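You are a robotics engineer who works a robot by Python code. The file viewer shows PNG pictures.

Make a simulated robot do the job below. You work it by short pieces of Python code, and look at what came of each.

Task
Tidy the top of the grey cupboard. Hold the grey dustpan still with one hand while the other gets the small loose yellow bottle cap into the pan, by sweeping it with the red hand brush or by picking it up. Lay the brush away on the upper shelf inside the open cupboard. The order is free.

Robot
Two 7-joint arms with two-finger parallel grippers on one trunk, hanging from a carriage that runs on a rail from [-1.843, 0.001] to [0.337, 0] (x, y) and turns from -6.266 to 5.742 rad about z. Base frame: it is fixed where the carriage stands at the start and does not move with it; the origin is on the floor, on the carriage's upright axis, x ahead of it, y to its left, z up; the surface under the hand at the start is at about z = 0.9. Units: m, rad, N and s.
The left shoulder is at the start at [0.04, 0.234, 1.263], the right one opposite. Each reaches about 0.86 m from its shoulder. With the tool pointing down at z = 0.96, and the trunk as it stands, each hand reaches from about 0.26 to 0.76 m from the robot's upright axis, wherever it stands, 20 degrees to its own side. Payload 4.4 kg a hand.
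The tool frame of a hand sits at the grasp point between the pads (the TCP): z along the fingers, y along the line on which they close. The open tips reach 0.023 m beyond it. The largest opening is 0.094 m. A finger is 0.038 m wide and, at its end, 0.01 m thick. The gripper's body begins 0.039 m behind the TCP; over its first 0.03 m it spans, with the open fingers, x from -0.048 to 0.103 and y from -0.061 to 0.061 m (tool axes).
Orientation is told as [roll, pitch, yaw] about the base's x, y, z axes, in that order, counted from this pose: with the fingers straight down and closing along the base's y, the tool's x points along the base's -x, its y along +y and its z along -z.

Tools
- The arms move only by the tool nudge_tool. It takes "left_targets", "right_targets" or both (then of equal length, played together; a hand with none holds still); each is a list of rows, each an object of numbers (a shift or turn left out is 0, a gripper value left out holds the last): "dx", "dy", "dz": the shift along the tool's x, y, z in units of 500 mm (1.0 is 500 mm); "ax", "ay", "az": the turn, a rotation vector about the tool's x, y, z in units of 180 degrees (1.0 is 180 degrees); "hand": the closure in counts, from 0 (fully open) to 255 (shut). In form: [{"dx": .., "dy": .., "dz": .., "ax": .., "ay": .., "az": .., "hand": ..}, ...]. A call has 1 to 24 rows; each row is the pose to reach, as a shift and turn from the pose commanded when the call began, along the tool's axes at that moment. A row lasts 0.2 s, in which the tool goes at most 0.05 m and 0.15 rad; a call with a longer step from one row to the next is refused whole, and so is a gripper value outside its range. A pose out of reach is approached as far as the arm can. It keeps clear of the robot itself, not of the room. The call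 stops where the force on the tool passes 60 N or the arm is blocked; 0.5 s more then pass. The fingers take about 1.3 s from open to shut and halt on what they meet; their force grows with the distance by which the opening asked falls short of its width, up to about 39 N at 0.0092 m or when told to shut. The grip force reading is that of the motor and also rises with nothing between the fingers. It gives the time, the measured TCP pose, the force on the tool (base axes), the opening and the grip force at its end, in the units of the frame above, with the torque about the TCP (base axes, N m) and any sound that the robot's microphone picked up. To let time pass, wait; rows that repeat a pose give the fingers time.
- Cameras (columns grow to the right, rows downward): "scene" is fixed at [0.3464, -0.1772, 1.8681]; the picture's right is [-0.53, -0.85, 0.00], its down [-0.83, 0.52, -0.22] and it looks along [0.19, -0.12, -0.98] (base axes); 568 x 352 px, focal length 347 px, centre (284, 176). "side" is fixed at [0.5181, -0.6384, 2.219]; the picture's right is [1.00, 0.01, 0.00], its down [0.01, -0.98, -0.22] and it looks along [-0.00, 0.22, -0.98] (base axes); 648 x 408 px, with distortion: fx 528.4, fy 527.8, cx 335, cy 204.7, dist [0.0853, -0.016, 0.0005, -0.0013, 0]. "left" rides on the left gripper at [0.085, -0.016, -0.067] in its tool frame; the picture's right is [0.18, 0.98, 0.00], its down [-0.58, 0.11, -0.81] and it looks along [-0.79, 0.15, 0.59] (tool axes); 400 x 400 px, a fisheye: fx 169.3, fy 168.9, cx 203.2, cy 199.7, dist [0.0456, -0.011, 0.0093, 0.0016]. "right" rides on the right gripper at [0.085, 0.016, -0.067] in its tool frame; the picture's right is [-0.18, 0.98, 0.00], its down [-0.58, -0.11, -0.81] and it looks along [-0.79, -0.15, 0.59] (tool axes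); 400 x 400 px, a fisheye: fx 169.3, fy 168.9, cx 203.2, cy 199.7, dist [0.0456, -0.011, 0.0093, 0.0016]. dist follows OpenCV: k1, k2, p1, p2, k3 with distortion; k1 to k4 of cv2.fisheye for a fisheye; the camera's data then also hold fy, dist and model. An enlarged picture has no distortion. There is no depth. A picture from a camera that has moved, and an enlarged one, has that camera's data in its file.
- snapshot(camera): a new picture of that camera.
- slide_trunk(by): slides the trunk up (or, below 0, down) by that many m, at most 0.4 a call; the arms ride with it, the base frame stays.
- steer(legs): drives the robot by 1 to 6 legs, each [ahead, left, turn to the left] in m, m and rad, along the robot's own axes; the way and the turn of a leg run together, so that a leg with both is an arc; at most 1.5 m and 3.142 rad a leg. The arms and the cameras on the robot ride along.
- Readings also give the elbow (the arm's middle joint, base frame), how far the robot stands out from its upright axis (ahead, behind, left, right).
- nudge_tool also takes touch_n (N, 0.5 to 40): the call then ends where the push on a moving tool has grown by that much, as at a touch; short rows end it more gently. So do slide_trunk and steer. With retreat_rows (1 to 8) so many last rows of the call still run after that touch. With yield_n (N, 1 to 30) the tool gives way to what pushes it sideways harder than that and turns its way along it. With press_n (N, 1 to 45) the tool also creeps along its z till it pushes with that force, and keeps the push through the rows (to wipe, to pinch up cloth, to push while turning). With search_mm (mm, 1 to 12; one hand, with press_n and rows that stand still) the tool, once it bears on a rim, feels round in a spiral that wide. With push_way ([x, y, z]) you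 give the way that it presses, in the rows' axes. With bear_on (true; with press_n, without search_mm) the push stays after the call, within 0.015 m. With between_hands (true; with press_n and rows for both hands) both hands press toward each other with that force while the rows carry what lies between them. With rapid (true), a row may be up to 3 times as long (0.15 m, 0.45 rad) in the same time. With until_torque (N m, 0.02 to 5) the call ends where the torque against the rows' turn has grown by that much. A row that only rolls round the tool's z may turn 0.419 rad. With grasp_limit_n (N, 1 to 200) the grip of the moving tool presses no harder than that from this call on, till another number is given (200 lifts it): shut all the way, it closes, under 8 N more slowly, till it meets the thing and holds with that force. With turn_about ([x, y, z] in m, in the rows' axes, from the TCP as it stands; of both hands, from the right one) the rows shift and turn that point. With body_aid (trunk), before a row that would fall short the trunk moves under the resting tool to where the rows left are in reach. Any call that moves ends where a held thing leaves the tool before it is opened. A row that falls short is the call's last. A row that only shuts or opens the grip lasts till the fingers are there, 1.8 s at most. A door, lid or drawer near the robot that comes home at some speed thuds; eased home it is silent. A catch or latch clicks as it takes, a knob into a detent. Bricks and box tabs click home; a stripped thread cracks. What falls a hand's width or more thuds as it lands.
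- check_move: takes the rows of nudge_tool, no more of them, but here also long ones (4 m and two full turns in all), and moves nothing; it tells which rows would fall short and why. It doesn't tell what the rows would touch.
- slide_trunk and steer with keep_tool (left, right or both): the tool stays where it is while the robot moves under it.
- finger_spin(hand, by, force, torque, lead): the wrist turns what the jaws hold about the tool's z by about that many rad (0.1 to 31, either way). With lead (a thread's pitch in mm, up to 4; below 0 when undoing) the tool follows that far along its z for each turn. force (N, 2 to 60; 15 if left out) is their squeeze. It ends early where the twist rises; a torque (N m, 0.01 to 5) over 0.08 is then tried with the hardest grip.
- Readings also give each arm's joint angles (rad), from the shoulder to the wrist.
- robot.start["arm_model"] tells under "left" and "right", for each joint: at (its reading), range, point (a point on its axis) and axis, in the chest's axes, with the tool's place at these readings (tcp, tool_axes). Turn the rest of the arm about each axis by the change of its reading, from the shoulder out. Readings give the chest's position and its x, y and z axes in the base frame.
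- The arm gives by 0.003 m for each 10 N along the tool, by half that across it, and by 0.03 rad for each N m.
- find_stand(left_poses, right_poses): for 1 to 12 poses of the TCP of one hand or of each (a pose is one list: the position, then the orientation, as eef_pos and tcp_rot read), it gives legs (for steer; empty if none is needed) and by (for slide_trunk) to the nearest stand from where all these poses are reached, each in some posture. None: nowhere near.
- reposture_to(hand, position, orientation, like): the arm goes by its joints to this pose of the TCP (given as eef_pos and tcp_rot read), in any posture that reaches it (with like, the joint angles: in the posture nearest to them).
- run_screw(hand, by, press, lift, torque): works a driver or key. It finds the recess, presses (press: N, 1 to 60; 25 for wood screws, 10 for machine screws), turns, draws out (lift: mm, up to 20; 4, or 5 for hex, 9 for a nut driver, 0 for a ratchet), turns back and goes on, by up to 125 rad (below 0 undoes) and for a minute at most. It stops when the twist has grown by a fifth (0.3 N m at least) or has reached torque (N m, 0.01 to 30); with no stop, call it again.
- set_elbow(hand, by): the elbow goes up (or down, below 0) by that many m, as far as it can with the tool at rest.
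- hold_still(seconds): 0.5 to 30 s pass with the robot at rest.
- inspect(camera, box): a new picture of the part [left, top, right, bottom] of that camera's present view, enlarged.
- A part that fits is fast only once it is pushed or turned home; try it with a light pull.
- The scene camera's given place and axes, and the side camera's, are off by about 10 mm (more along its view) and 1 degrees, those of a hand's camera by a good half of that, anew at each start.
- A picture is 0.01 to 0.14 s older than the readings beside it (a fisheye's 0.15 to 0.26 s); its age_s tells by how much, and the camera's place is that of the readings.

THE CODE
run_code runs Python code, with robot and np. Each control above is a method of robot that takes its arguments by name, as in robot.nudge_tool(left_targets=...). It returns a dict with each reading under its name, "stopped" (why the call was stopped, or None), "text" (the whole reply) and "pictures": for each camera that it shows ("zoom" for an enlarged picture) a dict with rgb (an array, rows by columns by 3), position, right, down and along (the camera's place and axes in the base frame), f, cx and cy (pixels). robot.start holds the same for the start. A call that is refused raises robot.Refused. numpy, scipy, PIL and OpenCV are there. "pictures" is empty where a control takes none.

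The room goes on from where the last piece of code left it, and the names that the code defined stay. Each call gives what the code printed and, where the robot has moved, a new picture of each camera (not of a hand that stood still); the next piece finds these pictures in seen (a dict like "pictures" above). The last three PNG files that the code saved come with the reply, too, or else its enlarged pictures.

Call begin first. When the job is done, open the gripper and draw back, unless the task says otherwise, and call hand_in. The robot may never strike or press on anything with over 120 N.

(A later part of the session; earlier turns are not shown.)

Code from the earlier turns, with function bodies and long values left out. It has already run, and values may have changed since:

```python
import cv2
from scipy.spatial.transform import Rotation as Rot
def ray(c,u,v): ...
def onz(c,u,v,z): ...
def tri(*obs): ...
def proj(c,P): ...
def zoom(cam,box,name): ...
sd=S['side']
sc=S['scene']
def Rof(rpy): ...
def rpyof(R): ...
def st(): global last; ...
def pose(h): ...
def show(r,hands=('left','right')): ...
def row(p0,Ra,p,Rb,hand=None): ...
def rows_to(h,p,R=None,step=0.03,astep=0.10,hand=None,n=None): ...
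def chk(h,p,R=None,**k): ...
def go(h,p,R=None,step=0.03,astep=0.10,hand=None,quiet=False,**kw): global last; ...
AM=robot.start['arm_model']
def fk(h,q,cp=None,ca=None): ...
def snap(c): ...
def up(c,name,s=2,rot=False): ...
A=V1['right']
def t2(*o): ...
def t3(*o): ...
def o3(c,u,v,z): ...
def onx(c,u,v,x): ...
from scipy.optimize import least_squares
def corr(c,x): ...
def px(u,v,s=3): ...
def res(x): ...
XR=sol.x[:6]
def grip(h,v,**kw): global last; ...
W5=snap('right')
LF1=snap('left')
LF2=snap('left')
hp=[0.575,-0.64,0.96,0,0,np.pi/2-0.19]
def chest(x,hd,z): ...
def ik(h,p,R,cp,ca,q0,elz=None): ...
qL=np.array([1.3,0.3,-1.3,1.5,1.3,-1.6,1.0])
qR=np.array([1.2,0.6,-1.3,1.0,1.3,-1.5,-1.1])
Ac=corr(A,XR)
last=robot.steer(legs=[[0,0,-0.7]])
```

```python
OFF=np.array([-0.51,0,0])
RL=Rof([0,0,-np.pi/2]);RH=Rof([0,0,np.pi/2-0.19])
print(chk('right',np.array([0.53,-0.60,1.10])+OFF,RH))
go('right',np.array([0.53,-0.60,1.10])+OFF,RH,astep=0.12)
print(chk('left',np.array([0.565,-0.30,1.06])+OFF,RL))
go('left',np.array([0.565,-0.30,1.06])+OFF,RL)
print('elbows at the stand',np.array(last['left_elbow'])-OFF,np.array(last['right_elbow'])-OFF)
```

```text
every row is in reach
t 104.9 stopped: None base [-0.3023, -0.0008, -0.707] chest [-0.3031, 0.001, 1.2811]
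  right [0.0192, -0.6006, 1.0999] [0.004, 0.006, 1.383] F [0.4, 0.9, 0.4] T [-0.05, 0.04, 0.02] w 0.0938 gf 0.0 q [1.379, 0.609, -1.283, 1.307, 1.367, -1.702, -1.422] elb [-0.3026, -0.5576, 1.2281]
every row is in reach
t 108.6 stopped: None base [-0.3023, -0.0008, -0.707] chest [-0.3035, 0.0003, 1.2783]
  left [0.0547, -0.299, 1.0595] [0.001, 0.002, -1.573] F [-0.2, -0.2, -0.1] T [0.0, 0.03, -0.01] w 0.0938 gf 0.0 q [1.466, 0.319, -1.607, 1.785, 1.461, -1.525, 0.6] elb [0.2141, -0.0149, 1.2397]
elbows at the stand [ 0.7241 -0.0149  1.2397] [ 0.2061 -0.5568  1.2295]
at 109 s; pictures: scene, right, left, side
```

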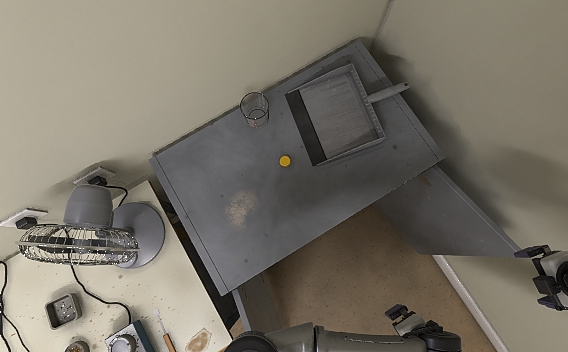

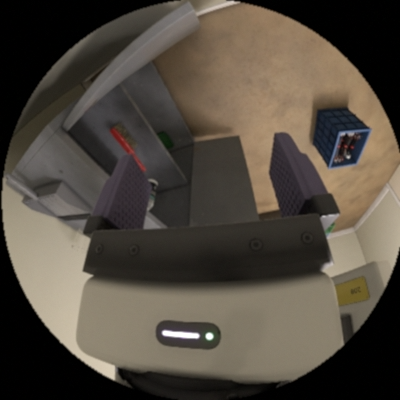

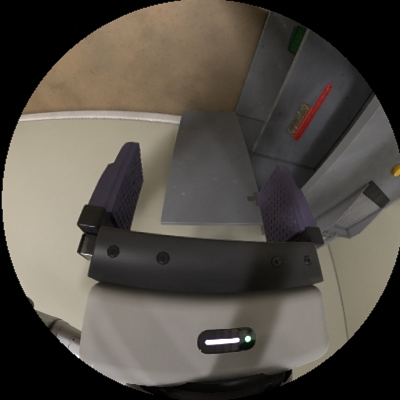

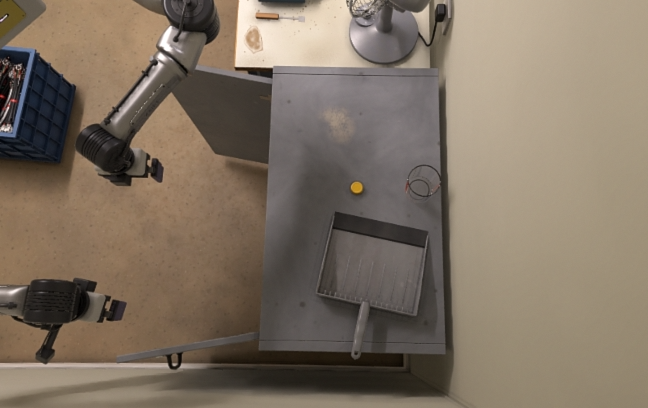

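```python
OFF=np.array([-0.495,0,0])
last=robot.set_elbow(hand='left',by=0.12);show(last,('left',))
def reh(h,p,R):
    t=chk(h,np.array(p)+OFF,R);print(p,t)
    if 'every row' in t:
        go(h,np.array(p)+OFF,R,quiet=True)
        print('   stop',last['stopped'],'elbow',np.array(last[h+'_elbow'])-OFF,'q',last[h+'_joint angles'],'chest z',last['chest position'][2])
reh('left',[0.565,-0.29,1.0],RL)
reh('left',[0.565,-0.29,0.925],RL)
reh('left',[0.565,-0.29,0.97],RL)
reh('right',[0.578,-0.635,0.99],RH)
print(chk('right',np.array([0.578,-0.635,0.95])+OFF,RH))
reh('left',[0.575,-0.465,0.97],RL)
reh('left',[0.575,-0.465,0.93],RL)
```

```text
t 109.8 stopped: None base [-0.3023, -0.0008, -0.707] chest [-0.3021, -0.0002, 1.282]
  left [0.0543, -0.2995, 1.0594] [0.003, 0.0, -1.573] F [-0.2, 0.3, -0.9] T [-0.02, -0.01, 0.0] w 0.0938 gf 0.1 q [1.803, 0.232, -2.032, 1.782, 1.724, -1.134, 0.593] elb [0.1944, -0.0361, 1.3561]
[0.565, -0.29, 1.0] every row is in reach
   stop None elbow [ 0.6972 -0.0351  1.3231] q [1.721, 0.243, -2.103, 1.756, 1.635, -1.061, 0.586] chest z 1.2805
[0.565, -0.29, 0.925] every row is in reach
   stop None elbow [ 0.6925 -0.0473  1.2677] q [1.574, 0.202, -2.161, 1.653, 1.52, -0.984, 0.597] chest z 1.2851
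[0.565, -0.29, 0.97] every row is in reach
   stop None elbow [ 0.6968 -0.0397  1.3007] q [1.649, 0.23, -2.129, 1.719, 1.571, -1.018, 0.606] chest z 1.2888
[0.578, -0.635, 0.99] every row is in reach
   stop None elbow [ 0.2837 -0.4993  1.1961] q [1.29, 0.321, -1.323, 0.707, 1.283, -1.47, -1.714] chest z 1.2886
every row is in reach
[0.575, -0.465, 0.97] every row is in reach
   stop None elbow [ 0.5838 -0.1546  1.2361] q [1.459, -0.188, -1.967, 0.813, 1.758, -1.225, 0.12] chest z 1.2886
[0.575, -0.465, 0.93] every row is in reach
   stop None elbow [ 0.5624 -0.1616  1.2091] q [1.379, -0.244, -2.004, 0.675, 1.756, -1.19, 0.066] chest z 1.2903
at 117 s; pictures: scene, right, left, side
```

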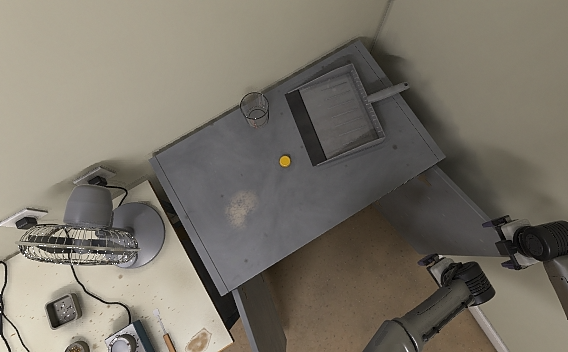

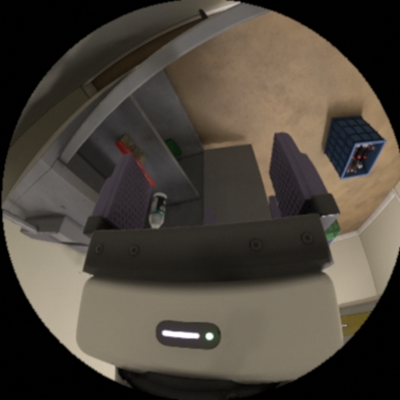

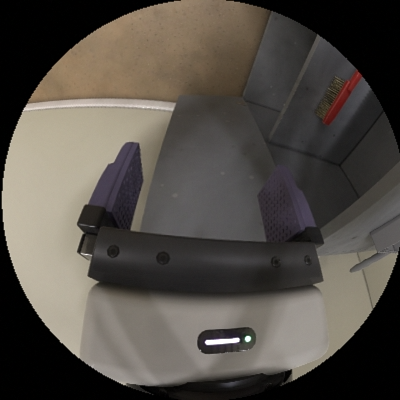

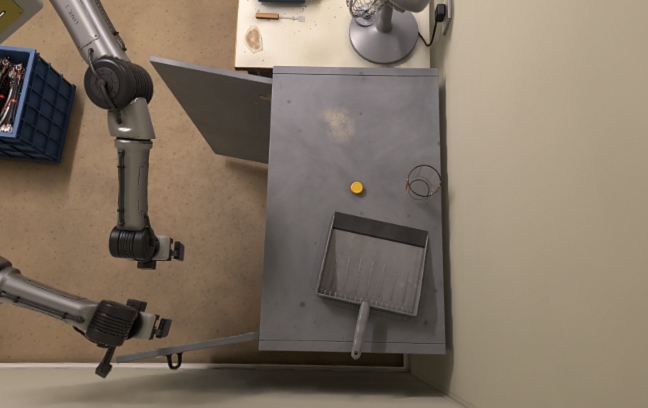

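```python
show(last)
reh('left',[0.56,-0.40,1.0],RL)
reh('left',[0.53,-0.30,1.06],RL)
reh('right',[0.53,-0.60,1.09],RH)
hd=last['robot x, y, heading'][2]
def railleg(dx):
    hd=last['robot x, y, heading'][2]
    return [dx*np.cos(hd),-dx*np.sin(hd),0]
last=robot.steer(legs=[railleg(0.35)]);show(last)
```

```text
t 117.1 stopped: None base [-0.3023, -0.0008, -0.707] chest [-0.3019, 0.0012, 1.2903]
  left [0.0814, -0.4655, 0.9301] [0.002, 0.006, -1.563] F [0.9, -0.2, 1.0] T [0.0, 0.01, -0.01] w 0.0938 gf 0.2 q [1.379, -0.244, -2.004, 0.675, 1.756, -1.19, 0.066] elb [0.0674, -0.1616, 1.2091]
  right [0.0835, -0.6336, 0.9915] [-0.002, 0.0, 1.378] F [-0.3, -0.7, 0.1] T [-0.01, -0.01, 0.0] w 0.0938 gf 0.1 q [1.297, 0.321, -1.349, 0.707, 1.304, -1.459, -1.712] elb [-0.2109, -0.503, 1.1988]
[0.56, -0.4, 1.0] every row is in reach
   stop None elbow [ 0.6445 -0.1101  1.2923] q [1.621, 0.002, -2.032, 1.306, 1.747, -1.138, 0.386] chest z 1.2864
[0.53, -0.3, 1.06] every row is in reach
   stop None elbow [ 0.6863 -0.046   1.3585] q [1.801, 0.209, -2.026, 1.817, 1.705, -1.124, 0.654] chest z 1.2861
[0.53, -0.6, 1.09] every row is in reach
   stop None elbow [ 0.2085 -0.5487  1.2272] q [1.363, 0.564, -1.29, 1.234, 1.351, -1.67, -1.447] chest z 1.2861
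t 123.8 stopped: None base [0.0446, 0.0001, -0.71] chest [0.0475, 0.0002, 1.2865]
  left [0.3842, -0.3012, 1.0596] [-0.002, -0.004, -1.579] F [0.4, 0.2, -0.6] T [-0.01, 0.01, -0.03] w 0.0938 gf 0.1 q [1.799, 0.209, -2.025, 1.815, 1.707, -1.126, 0.653] elb [0.5432, -0.0488, 1.3586]
  right [0.3828, -0.6045, 1.0891] [-0.001, -0.002, 1.376] F [0.5, -0.2, -0.2] T [0.01, 0.02, 0.0] w 0.0938 gf 0.1 q [1.363, 0.564, -1.29, 1.236, 1.351, -1.67, -1.447] elb [0.0624, -0.5511, 1.2268]
at 124 s; pictures: scene, right, left, side
```

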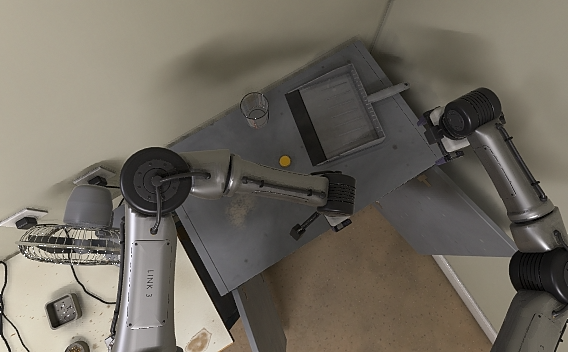

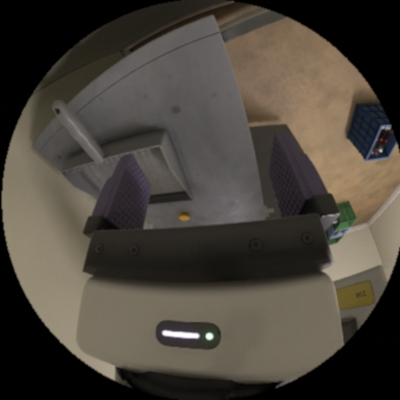

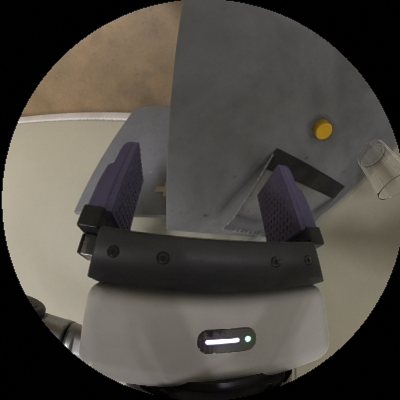

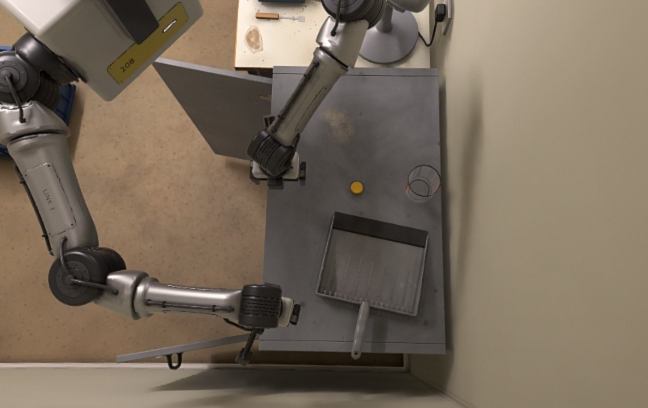

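```python
H1=snap('right');C1=snap('left')
last=robot.steer(legs=[railleg(0.147)],touch_n=10);show(last)
go('right',[0.575,-0.62,1.05],RH,step=0.02)
st()
H2=snap('right');C2=snap('left')
up(H1,'a.png',3);up(H2,'b.png',3)
```

```text
t 127.4 stopped: None base [0.1998, 0.0, -0.704] chest [0.1961, -0.0008, 1.2846]
  left [0.5328, -0.3005, 1.0594] [-0.004, -0.002, -1.579] F [0.1, 0.0, 0.8] T [0.01, -0.01, 0.05] w 0.0938 gf 0.0 q [1.799, 0.209, -2.025, 1.815, 1.707, -1.126, 0.653] elb [0.6866, -0.0476, 1.358]
  right [0.5303, -0.6029, 1.091] [-0.001, -0.002, 1.376] F [-0.9, 0.0, 0.6] T [0.0, 0.05, 0.0] w 0.0938 gf 0.0 q [1.363, 0.564, -1.29, 1.236, 1.351, -1.67, -1.447] elb [0.2085, -0.5508, 1.2255]
t 128.6 stopped: None base [0.1998, -0.0001, -0.704] chest [0.1961, -0.0007, 1.2846]
  right [0.5765, -0.6195, 1.0484] [0.003, -0.003, 1.377] F [0.4, 0.9, 0.0] T [0.0, 0.0, 0.01] w 0.0938 gf 0.0 q [1.349, 0.393, -1.307, 0.908, 1.306, -1.583, -1.597] elb [0.2651, -0.5202, 1.2169]
at 129 s; pictures: scene, right, left, side, a.png, b.png
```

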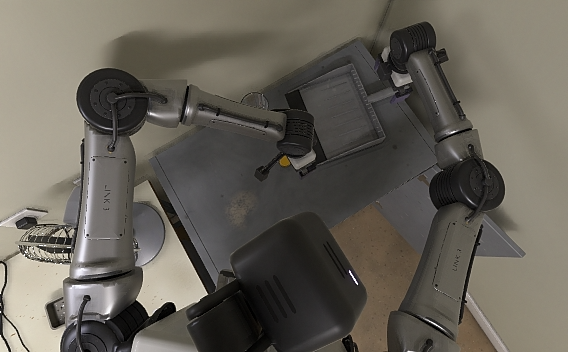

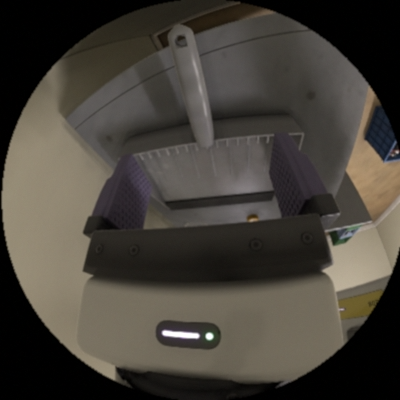

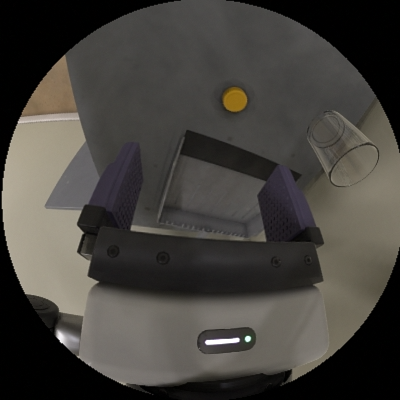

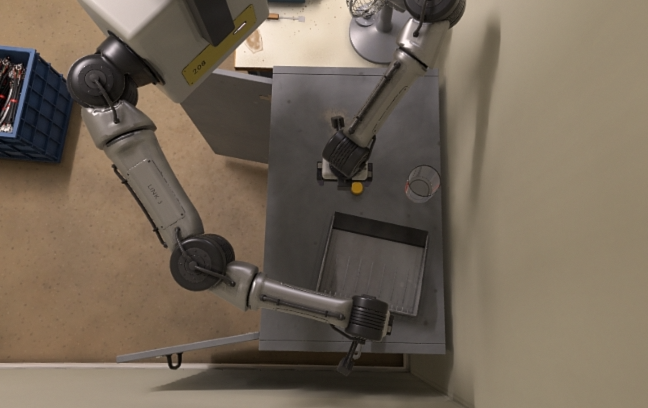

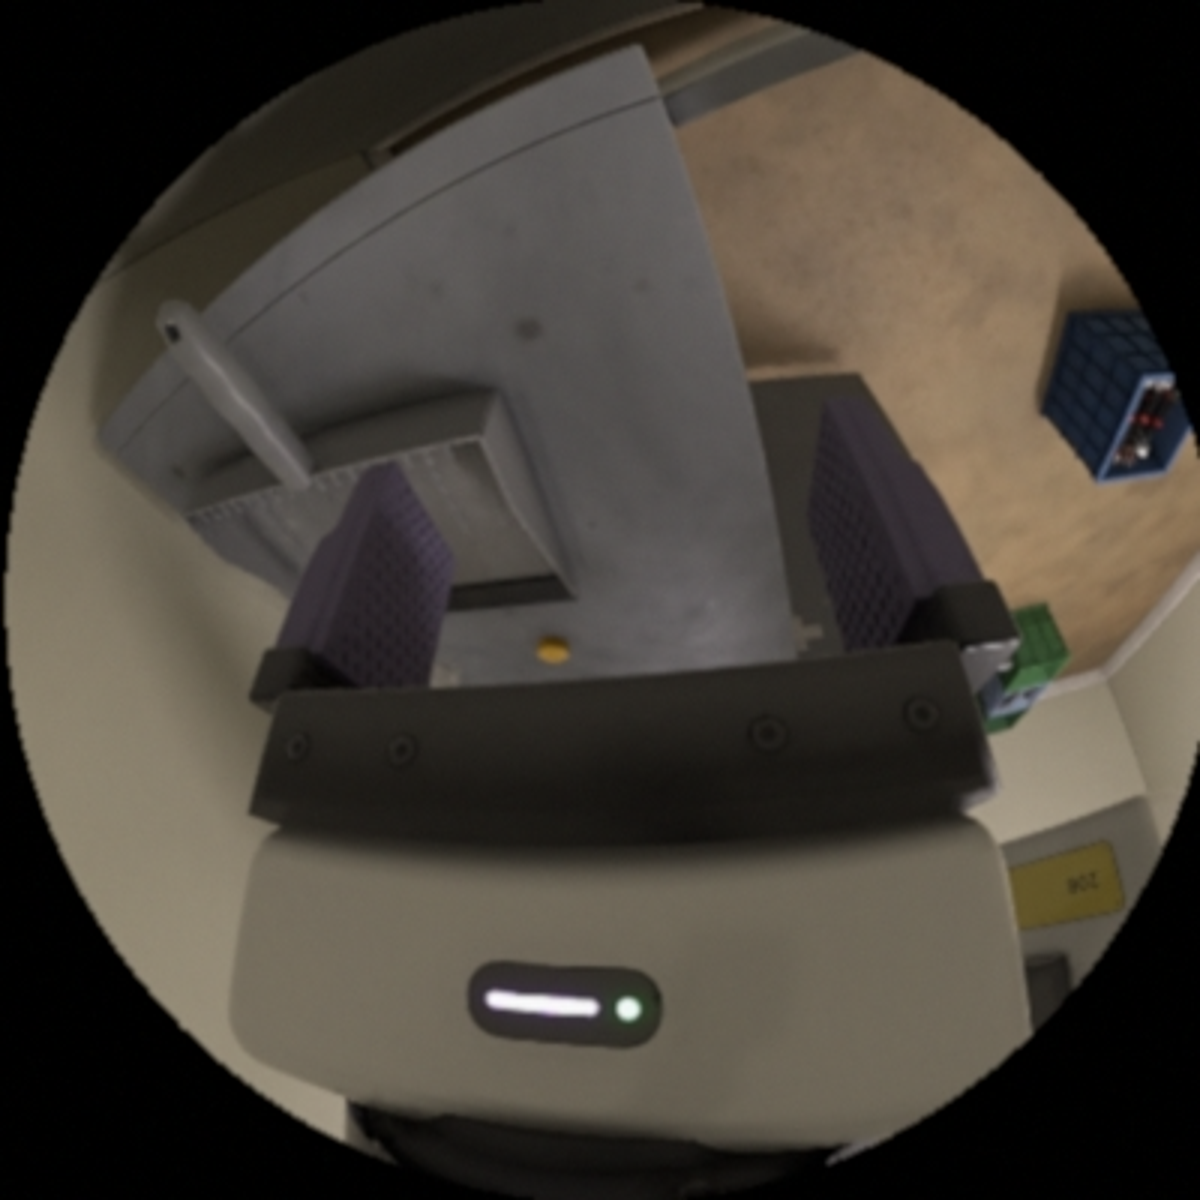

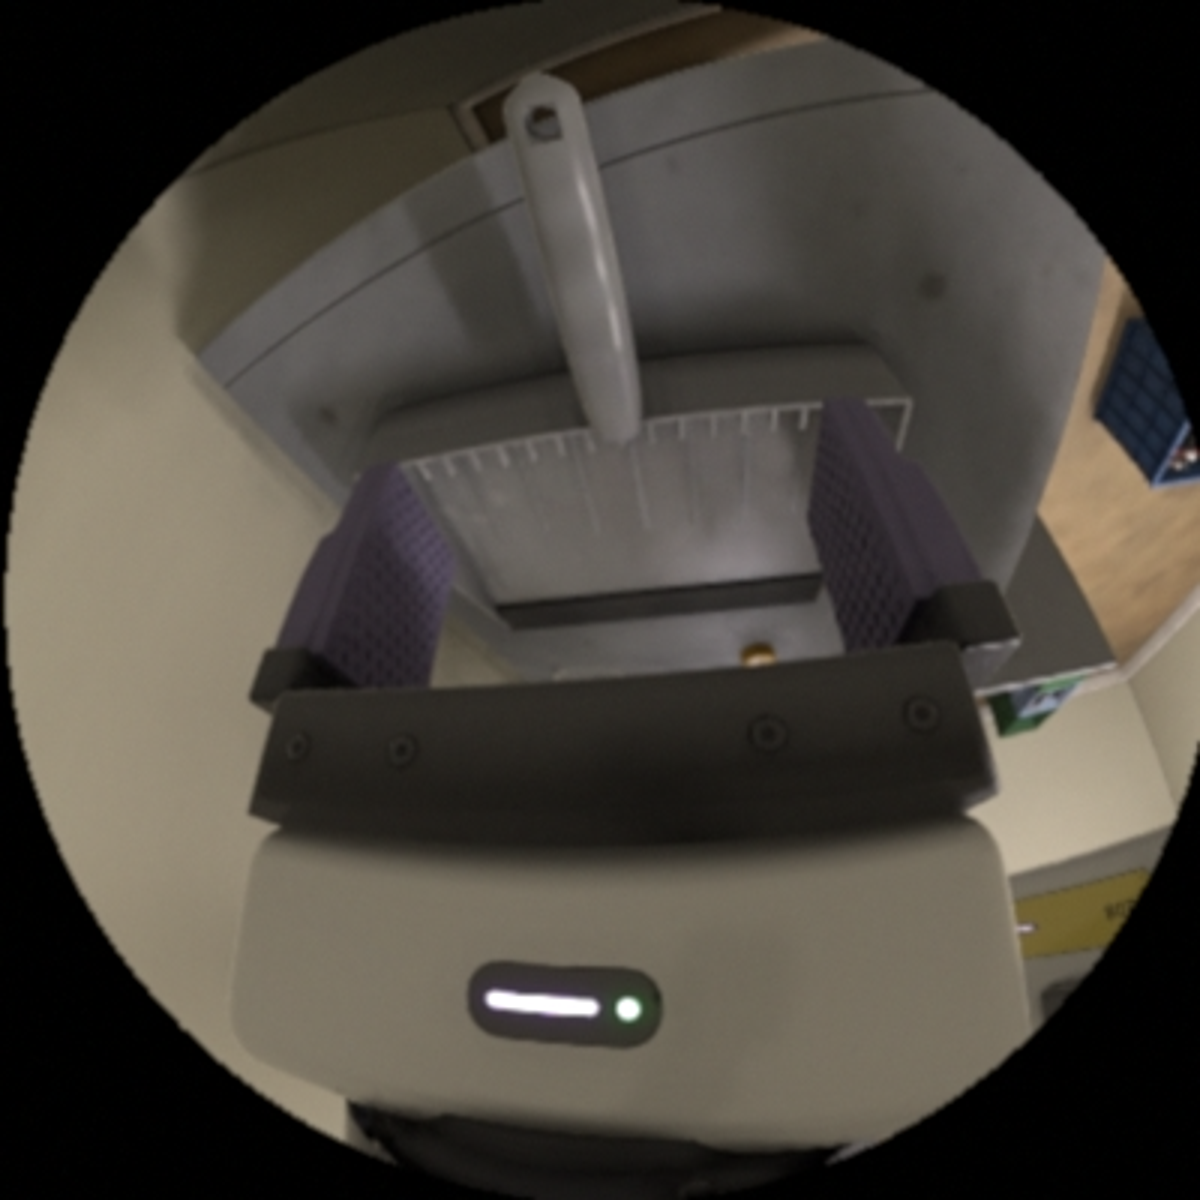

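```python
H1c=corr(H1,XR);H2c=corr(H2,XR)
print('hole',t3((H1c,172,331),(H2c,544,120)))
print('root',t3((H1c,298,486),(H2c,618,440)))
print('pan rear-front top corner',t3((H1c,482,438),(H2c,909,402)))
print('spot',t3((H1c,528,328),(H2c,931,287)),t3((H1c,178,471),(H2c,326,415)))
print('cap',t3((H1c,553,650),(H2c,758,657)))
def yellow(c):
    im=c['rgb'].astype(float);m=(im[...,0]>100)&(im[...,2]<0.45*im[...,0])&(im[...,1]>0.55*im[...,0])
    n,l,s,cen=cv2.connectedComponentsWithStats(m.astype(np.uint8));i=1+np.argmax(s[1:,4]);return cen[i],s[i]
print(yellow(C1),yellow(C2))
print('cap left',tri((C1,*yellow(C1)[0]),(C2,*yellow(C2)[0])))
up(C2,'a.png',3)
```

```text
hole (array([ 0.5647, -0.6957,  0.961 ]), [0.001, 0.001])
root (array([ 0.588 , -0.5835,  0.9529]), [0.0019, 0.0019])
pan rear-front top corner (array([ 0.4709, -0.5608,  0.9481]), [0.0005, 0.0005])
spot (array([ 0.4371, -0.5866,  0.9005]), [0.0015, 0.0015]) (array([ 0.7328, -0.6273,  0.9024]), [0.0008, 0.0008])
cap (array([ 0.568 , -0.2943,  0.9067]), [0.0006, 0.0006])
(array([323.2884, 129.9814]), array([316, 121,  16,  18, 215], dtype=int32)) (array([234.6916,  99.483 ]), array([223,  87,  24,  25, 441], dtype=int32))
cap left (array([ 0.5703, -0.2854,  0.9139]), [0.0002, 0.0002])
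at 129 s; pictures: a.png
```

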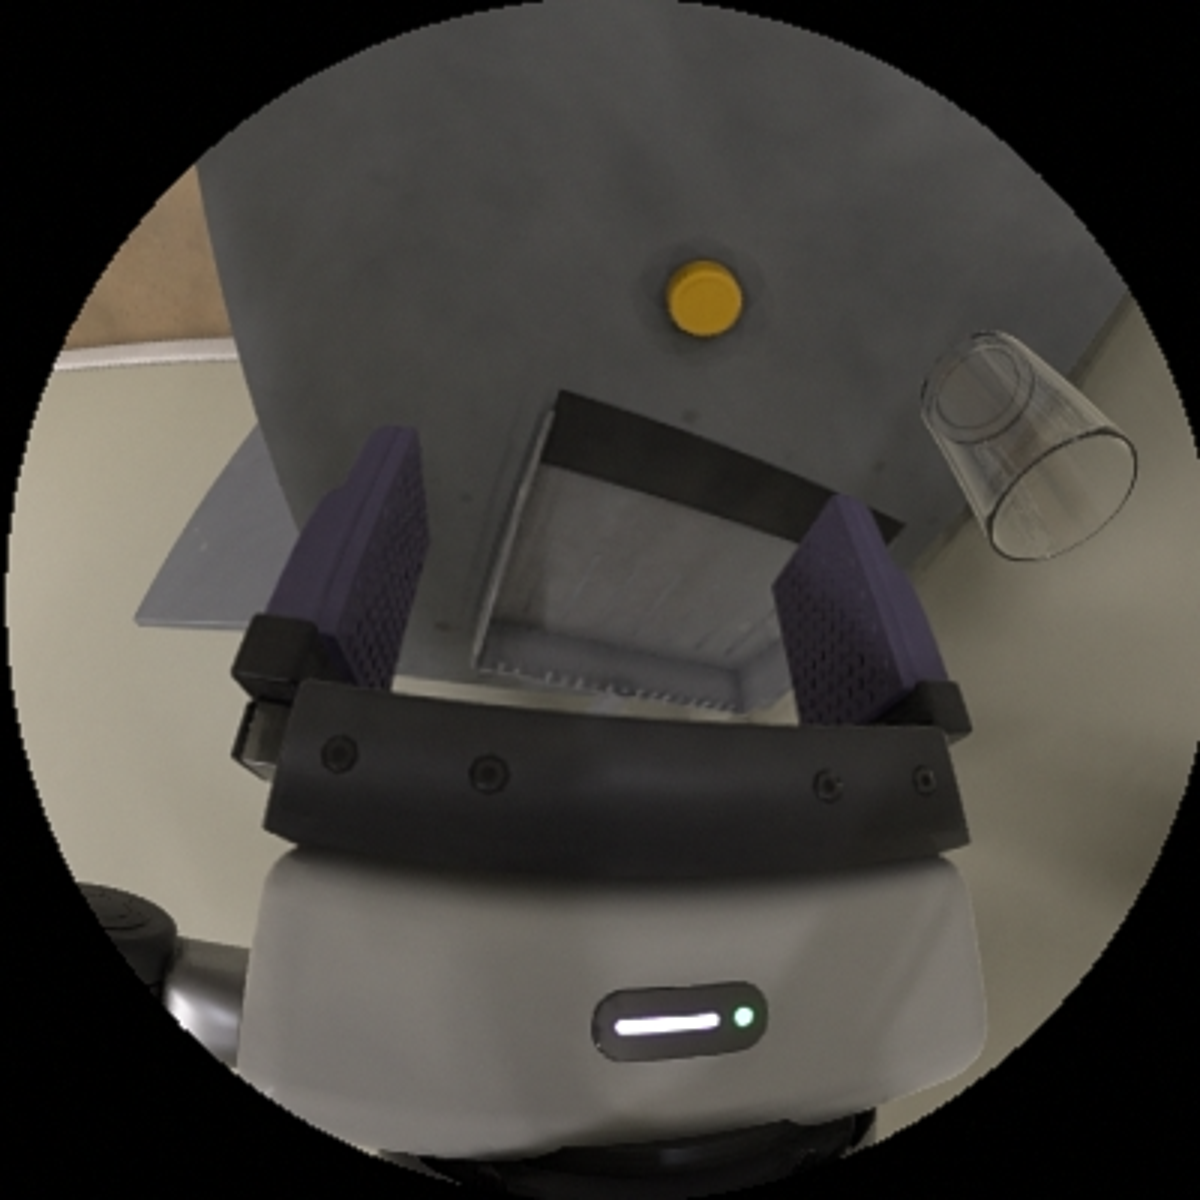

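```python
RH=Rof([0,0,np.pi/2-0.203])
go('right',[0.5773,-0.635,1.0],RH,step=0.012,hand=90)
go('right',[0.5773,-0.635,0.953],RH,step=0.008,touch_n=4)
st();show(last,('right',))
H3=snap('right');up(H3,'a.png',3)
H3c=corr(H3,XR)
```

```text
t 130.7 stopped: None base [0.1998, -0.0001, -0.704] chest [0.1961, -0.0007, 1.2846]
  right [0.5773, -0.6355, 1.0001] [0.004, 0.001, 1.377] F [0.4, 0.3, 0.3] T [0.01, -0.01, -0.04] w 0.0606 gf 0.0 q [1.299, 0.34, -1.312, 0.756, 1.274, -1.499, -1.689] elb [0.2794, -0.5063, 1.1944]
t 133.0 stopped: None base [0.1998, -0.0001, -0.704] chest [0.1959, -0.0007, 1.2846]
  right [0.5747, -0.6357, 0.9519] [-0.003, 0.003, 1.368] F [-0.4, -0.2, -0.4] T [0.03, 0.0, 0.01] w 0.0606 gf 0.2 q [1.239, 0.297, -1.309, 0.656, 1.246, -1.414, -1.731] elb [0.2888, -0.4918, 1.1733]
t 133.5 stopped: None base [0.1998, -0.0001, -0.704] chest [0.1959, -0.0008, 1.2846]
  right [0.5747, -0.6358, 0.952] [-0.003, 0.003, 1.368] F [-0.8, -0.4, -1.1] T [0.0, -0.02, -0.02] w 0.0606 gf 0.0 q [1.239, 0.297, -1.309, 0.656, 1.246, -1.414, -1.731] elb [0.2864, -0.4933, 1.1782]
at 134 s; pictures: scene, right, side, a.png
```

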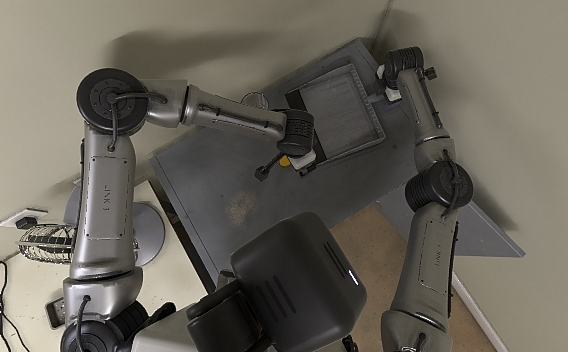

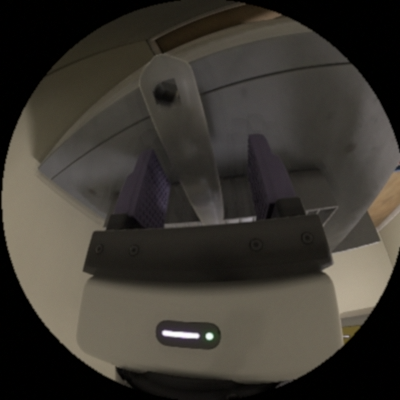

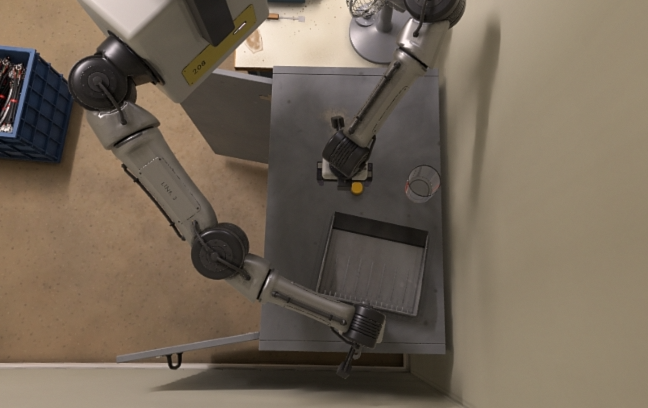

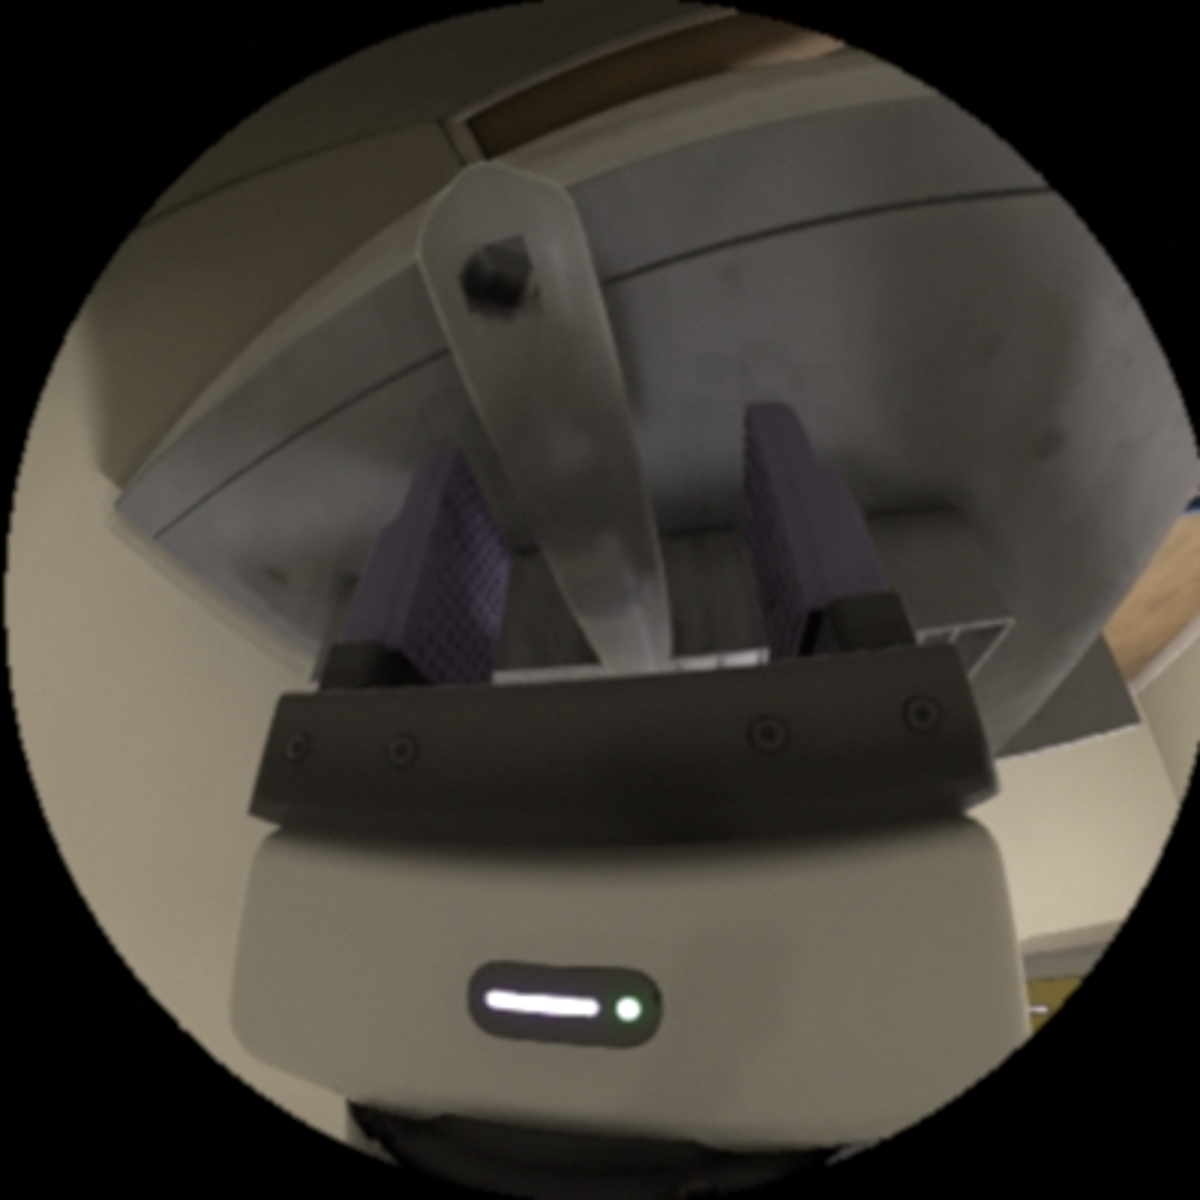

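```python
p,Rr=pose('right')
print('hole',t3((H1c,172,331),(H2c,544,120),(H3c,497,277)))
for v,(ul,ur) in {260:(420,595),370:(461,625),480:(508,648),580:(556,665),655:(598,670)}.items():
    a=Rr.T@(o3(H3c,ul,v,0.954)-p);b=Rr.T@(o3(H3c,ur,v,0.954)-p);print(v,a,b,(a+b)/2)
print('brush when gripped, for reference')
W5c=corr(W5,XR);p5=np.array([0.5006,-0.0956,0.9592]);R5=Rof([-0.001,-0.002,1.569])
for v,(ul,ur) in {255:(328,420),330:(352,437),440:(393,446)}.items():
    a=R5.T@(onz(W5c,*px(ul,v,2),0.962)-p5);b=R5.T@(onz(W5c,*px(ur,v,2),0.962)-p5);print(v,a,b,(a+b)/2)
```

```text
hole (array([ 0.5656, -0.6955,  0.961 ]), [0.0014, 0.0011, 0.0014])
260 [ 0.0625 -0.015  -0.0018] [ 0.0569  0.0061 -0.0018] [ 0.0597 -0.0045 -0.0018]
370 [ 0.0457 -0.0155 -0.0018] [ 0.0406  0.007  -0.0019] [ 0.0431 -0.0043 -0.0019]
480 [ 0.0242 -0.0156 -0.0019] [ 0.0197  0.0074 -0.002 ] [ 0.0219 -0.0041 -0.0019]
580 [-0.0038 -0.0148 -0.002 ] [-0.0078  0.0074 -0.002 ] [-0.0058 -0.0037 -0.002 ]
655 [-0.0361 -0.0126 -0.0021] [-0.0395  0.0056 -0.0021] [-0.0378 -0.0035 -0.0021]
brush when gripped, for reference
255 [ 0.0436 -0.0093 -0.0029] [ 0.0395  0.0099 -0.0029] [ 0.0415  0.0003 -0.0029]
330 [ 0.021  -0.0108 -0.0028] [ 0.0169  0.0108 -0.0028] [ 0.0189  0.     -0.0028]
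440 [-0.0384 -0.0129 -0.0027] [-0.0424  0.0078 -0.0027] [-0.0404 -0.0025 -0.0027]
at 134 s; pictures: none, as the robot has not moved
```

```python
sd0=snap('side');sc0=snap('scene')
tgt=p+Rr@np.array([0,-0.0035,0.0])
go('right',tgt,Rr,step=0.002)
p2,_=pose('right');print('left over',Rr.T@(tgt-p2))
last=robot.nudge_tool(right_targets=[dict(hand=v) for v in (130,160,175)]);show(last,('right',))
grip('right',255,grasp_limit_n=20)
last=robot.hold_still(seconds=1);show(last,('right',))
H4=snap('right');up(H4,'a.png',2)
z=zoom('side',[300,170,450,370],'b.png')
```

```text
t 134.2 stopped: None base [0.1998, -0.0001, -0.704] chest [0.1961, -0.0007, 1.2846]
  right [0.579, -0.6351, 0.9528] [-0.003, 0.003, 1.368] F [-0.3, -0.3, 0.9] T [-0.04, 0.02, 0.02] w 0.0606 gf 0.0 q [1.244, 0.278, -1.307, 0.62, 1.246, -1.41, -1.747] elb [0.292, -0.4909, 1.1775]
left over [0.0015 0.0006 0.0008]
t 135.5 stopped: None base [0.1998, -0.0001, -0.704] chest [0.1959, -0.0008, 1.2846]
  right [0.5789, -0.6351, 0.9528] [-0.003, 0.003, 1.368] F [-0.2, -0.3, -0.3] T [-0.03, 0.0, 0.02] w 0.0292 gf 0.1 q [1.244, 0.276, -1.307, 0.62, 1.246, -1.41, -1.747] elb [0.292, -0.4909, 1.1775]
t 136.3 stopped: None base [0.1998, -0.0001, -0.704] chest [0.1959, -0.0008, 1.2846]
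  right [0.5789, -0.6351, 0.9528] [-0.001, 0.003, 1.367] F [0.5, 0.1, 0.1] T [0.06, 0.04, -0.01] w 0.0218 gf 19.1 q [1.244, 0.276, -1.307, 0.618, 1.246, -1.41, -1.747] elb [0.292, -0.4909, 1.1775]
t 137.3 stopped: None base [0.1998, -0.0001, -0.704] chest [0.1959, -0.0008, 1.2846]
  right [0.5789, -0.6351, 0.9528] [-0.001, 0.003, 1.367] F [0.0, -0.4, 0.5] T [-0.03, 0.05, -0.07] w 0.0218 gf 19.0 q [1.244, 0.276, -1.307, 0.618, 1.246, -1.41, -1.747] elb [0.292, -0.4909, 1.1775]
at 137 s; pictures: scene, right, side, a.png, b.png
```

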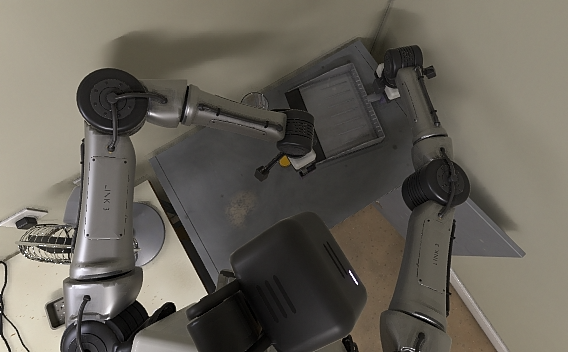

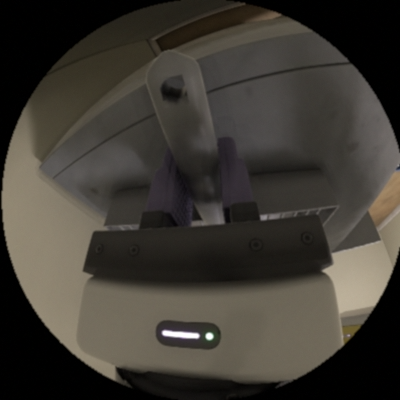

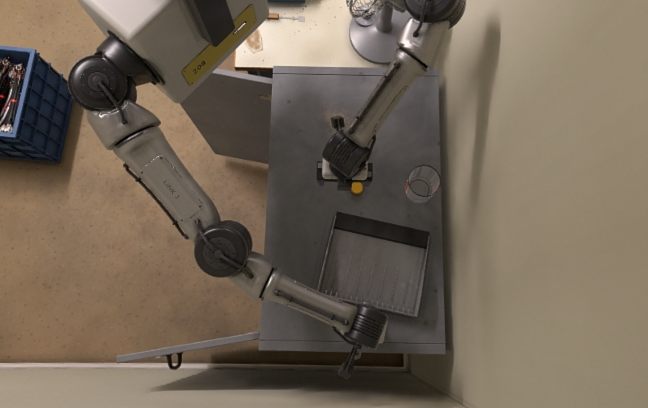

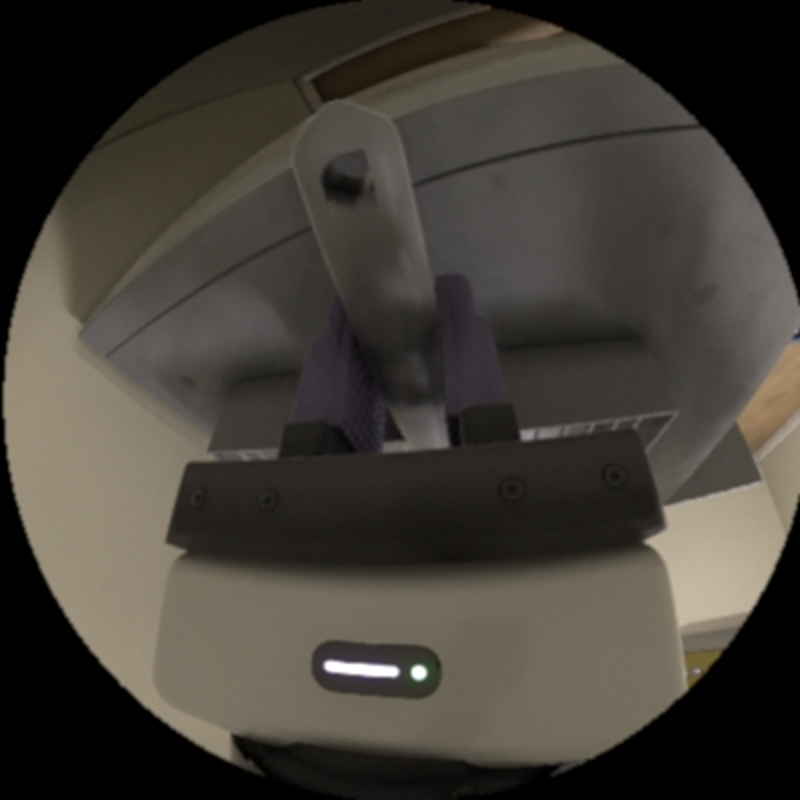

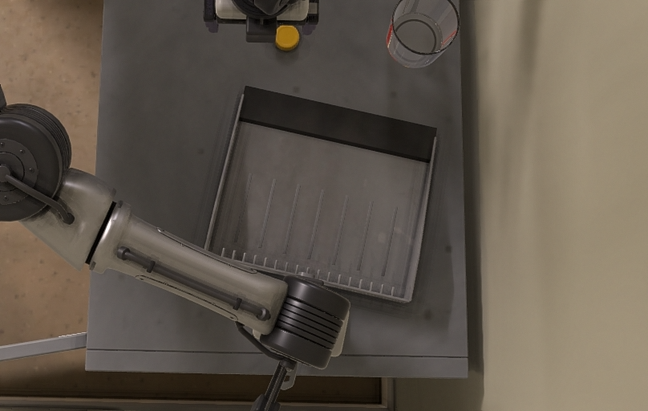

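```python
# left camera offset from its fingertips
pl,Rl=pose('left')
fingL=[([0.019,-0.047,0.023],px(416,429)),([-0.019,-0.047,0.023],px(430,543)),([0.019,0.047,0.023],px(836,496)),([-0.019,0.047,0.023],px(773,585))]
for t,u in fingL: print(proj(C2,pl+Rl@np.array(t)),u)
go('left',[0.567,-0.291,0.965],RL,step=0.015,hand=90)
st();show(last)
C3=snap('left');up(C3,'a.png',3)
print(yellow(C3))
```

```text
[137.0417 140.2155] [138.3333 142.6667]
[141.3423 178.9654] [143.     180.6667]
[270.5128 160.3948] [278.3333 165.    ]
[250.7903 192.1196] [257.3333 194.6667]
t 139.2 stopped: None base [0.1998, -0.0001, -0.704] chest [0.1966, 0.0, 1.286]
  left [0.5657, -0.2912, 0.9643] [-0.004, -0.001, -1.569] F [-0.2, 0.2, 0.0] T [0.0, 0.01, -0.04] w 0.0609 gf 0.0 q [1.639, 0.229, -2.126, 1.716, 1.562, -1.025, 0.607] elb [0.7008, -0.0439, 1.2936]
t 139.7 stopped: None base [0.1998, -0.0001, -0.704] chest [0.1966, 0.0, 1.286]
  left [0.5658, -0.2909, 0.9642] [-0.004, -0.001, -1.569] F [0.3, -0.7, -0.5] T [-0.01, 0.01, 0.03] w 0.0609 gf 0.1 q [1.639, 0.23, -2.126, 1.717, 1.562, -1.025, 0.607] elb [0.7008, -0.0439, 1.2936]
  right [0.5788, -0.6351, 0.9527] [-0.003, 0.003, 1.367] F [0.1, -0.1, 0.3] T [-0.14, 0.16, -0.06] w 0.0218 gf 18.9 q [1.251, 0.276, -1.332, 0.616, 1.269, -1.403, -1.745] elb [0.2937, -0.4892, 1.1759]
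(array([208.7449, 142.2174]), array([191, 125,  36,  34, 929], dtype=int32))
at 140 s; pictures: scene, left, side, a.png
```

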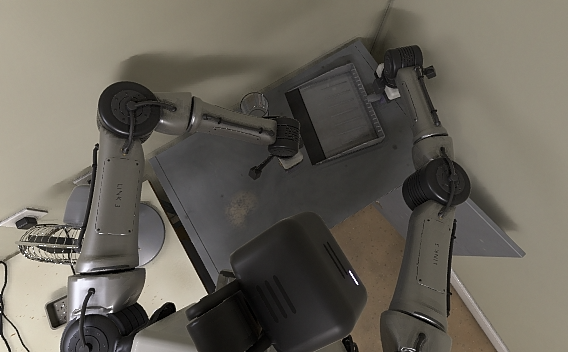

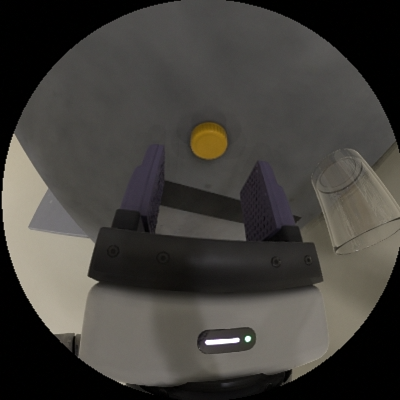

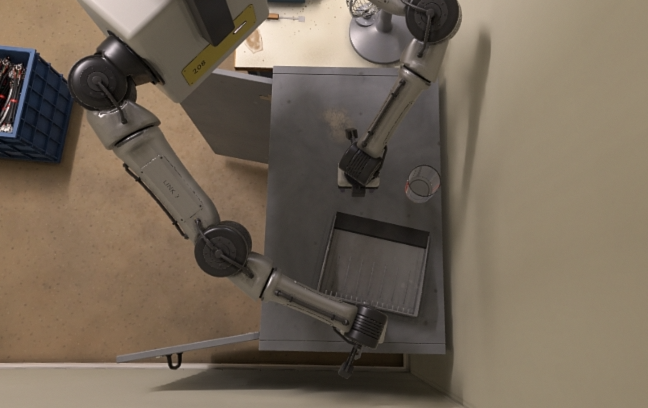

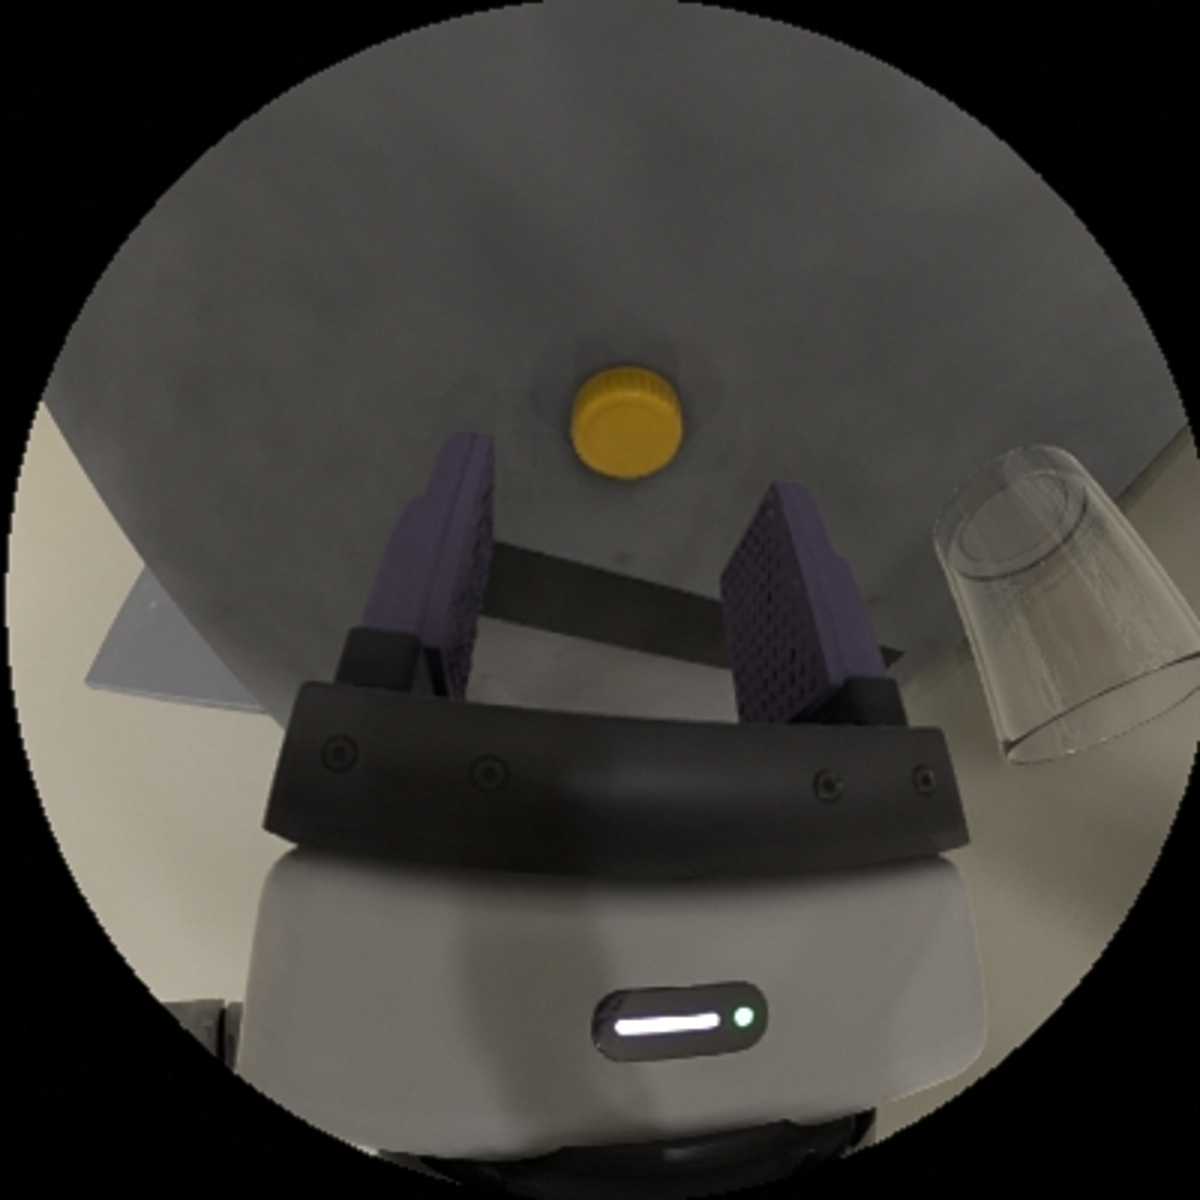

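```python
p3l,R3l=pose('left')
fL3=[([0.019,-0.0305,0.023],px(493,436)),([0.019,0.0305,0.023],px(777,484)),([-0.019,0.0305,0.023],px(721,579))]
obs=[(c,yellow(c)[0]) for c in (C1,C2,C3)]
def resL(x):
    r=[]
    for c,u in obs:r+=list(proj(corr(c,x),x[6:9])-u)
    for t,u in fingL:r+=list((proj(corr(C2,x),pl+Rl@np.array(t))-u)/1.5)
    for t,u in fL3:r+=list((proj(corr(C3,x),p3l+R3l@np.array(t))-u)/1.5)
    return np.r_[r,x[:3]/0.005,x[3:6]/0.01]
s=least_squares(resL,np.r_[np.zeros(6),0.567,-0.29,0.91]);XL=s.x[:6];print(s.x,np.round(resL(s.x),1))
C3c=corr(C3,XL)
print('top centre',o3(C3c,627,435,0.913),'dia',np.linalg.norm(o3(C3c,572,428,0.913)-o3(C3c,682,432,0.913)))
```

```text
[-0.0022 -0.0027  0.0056  0.0008 -0.0071 -0.0071  0.5663 -0.2889  0.9057] [-0.1 -0.6 -0.4 -0.5  0.4  0.6 -0.  -1.2 -0.2  0.4 -0.2 -1.2 -0.7  0.6
  1.4  0.7 -0.3 -0.2 -0.4  1.3 -0.4 -0.5  1.1  0.1 -0.7 -0.7]
top centre [ 0.5652 -0.2859  0.913 ] dia 0.0293953389470751
at 140 s; pictures: none, as the robot has not moved
```

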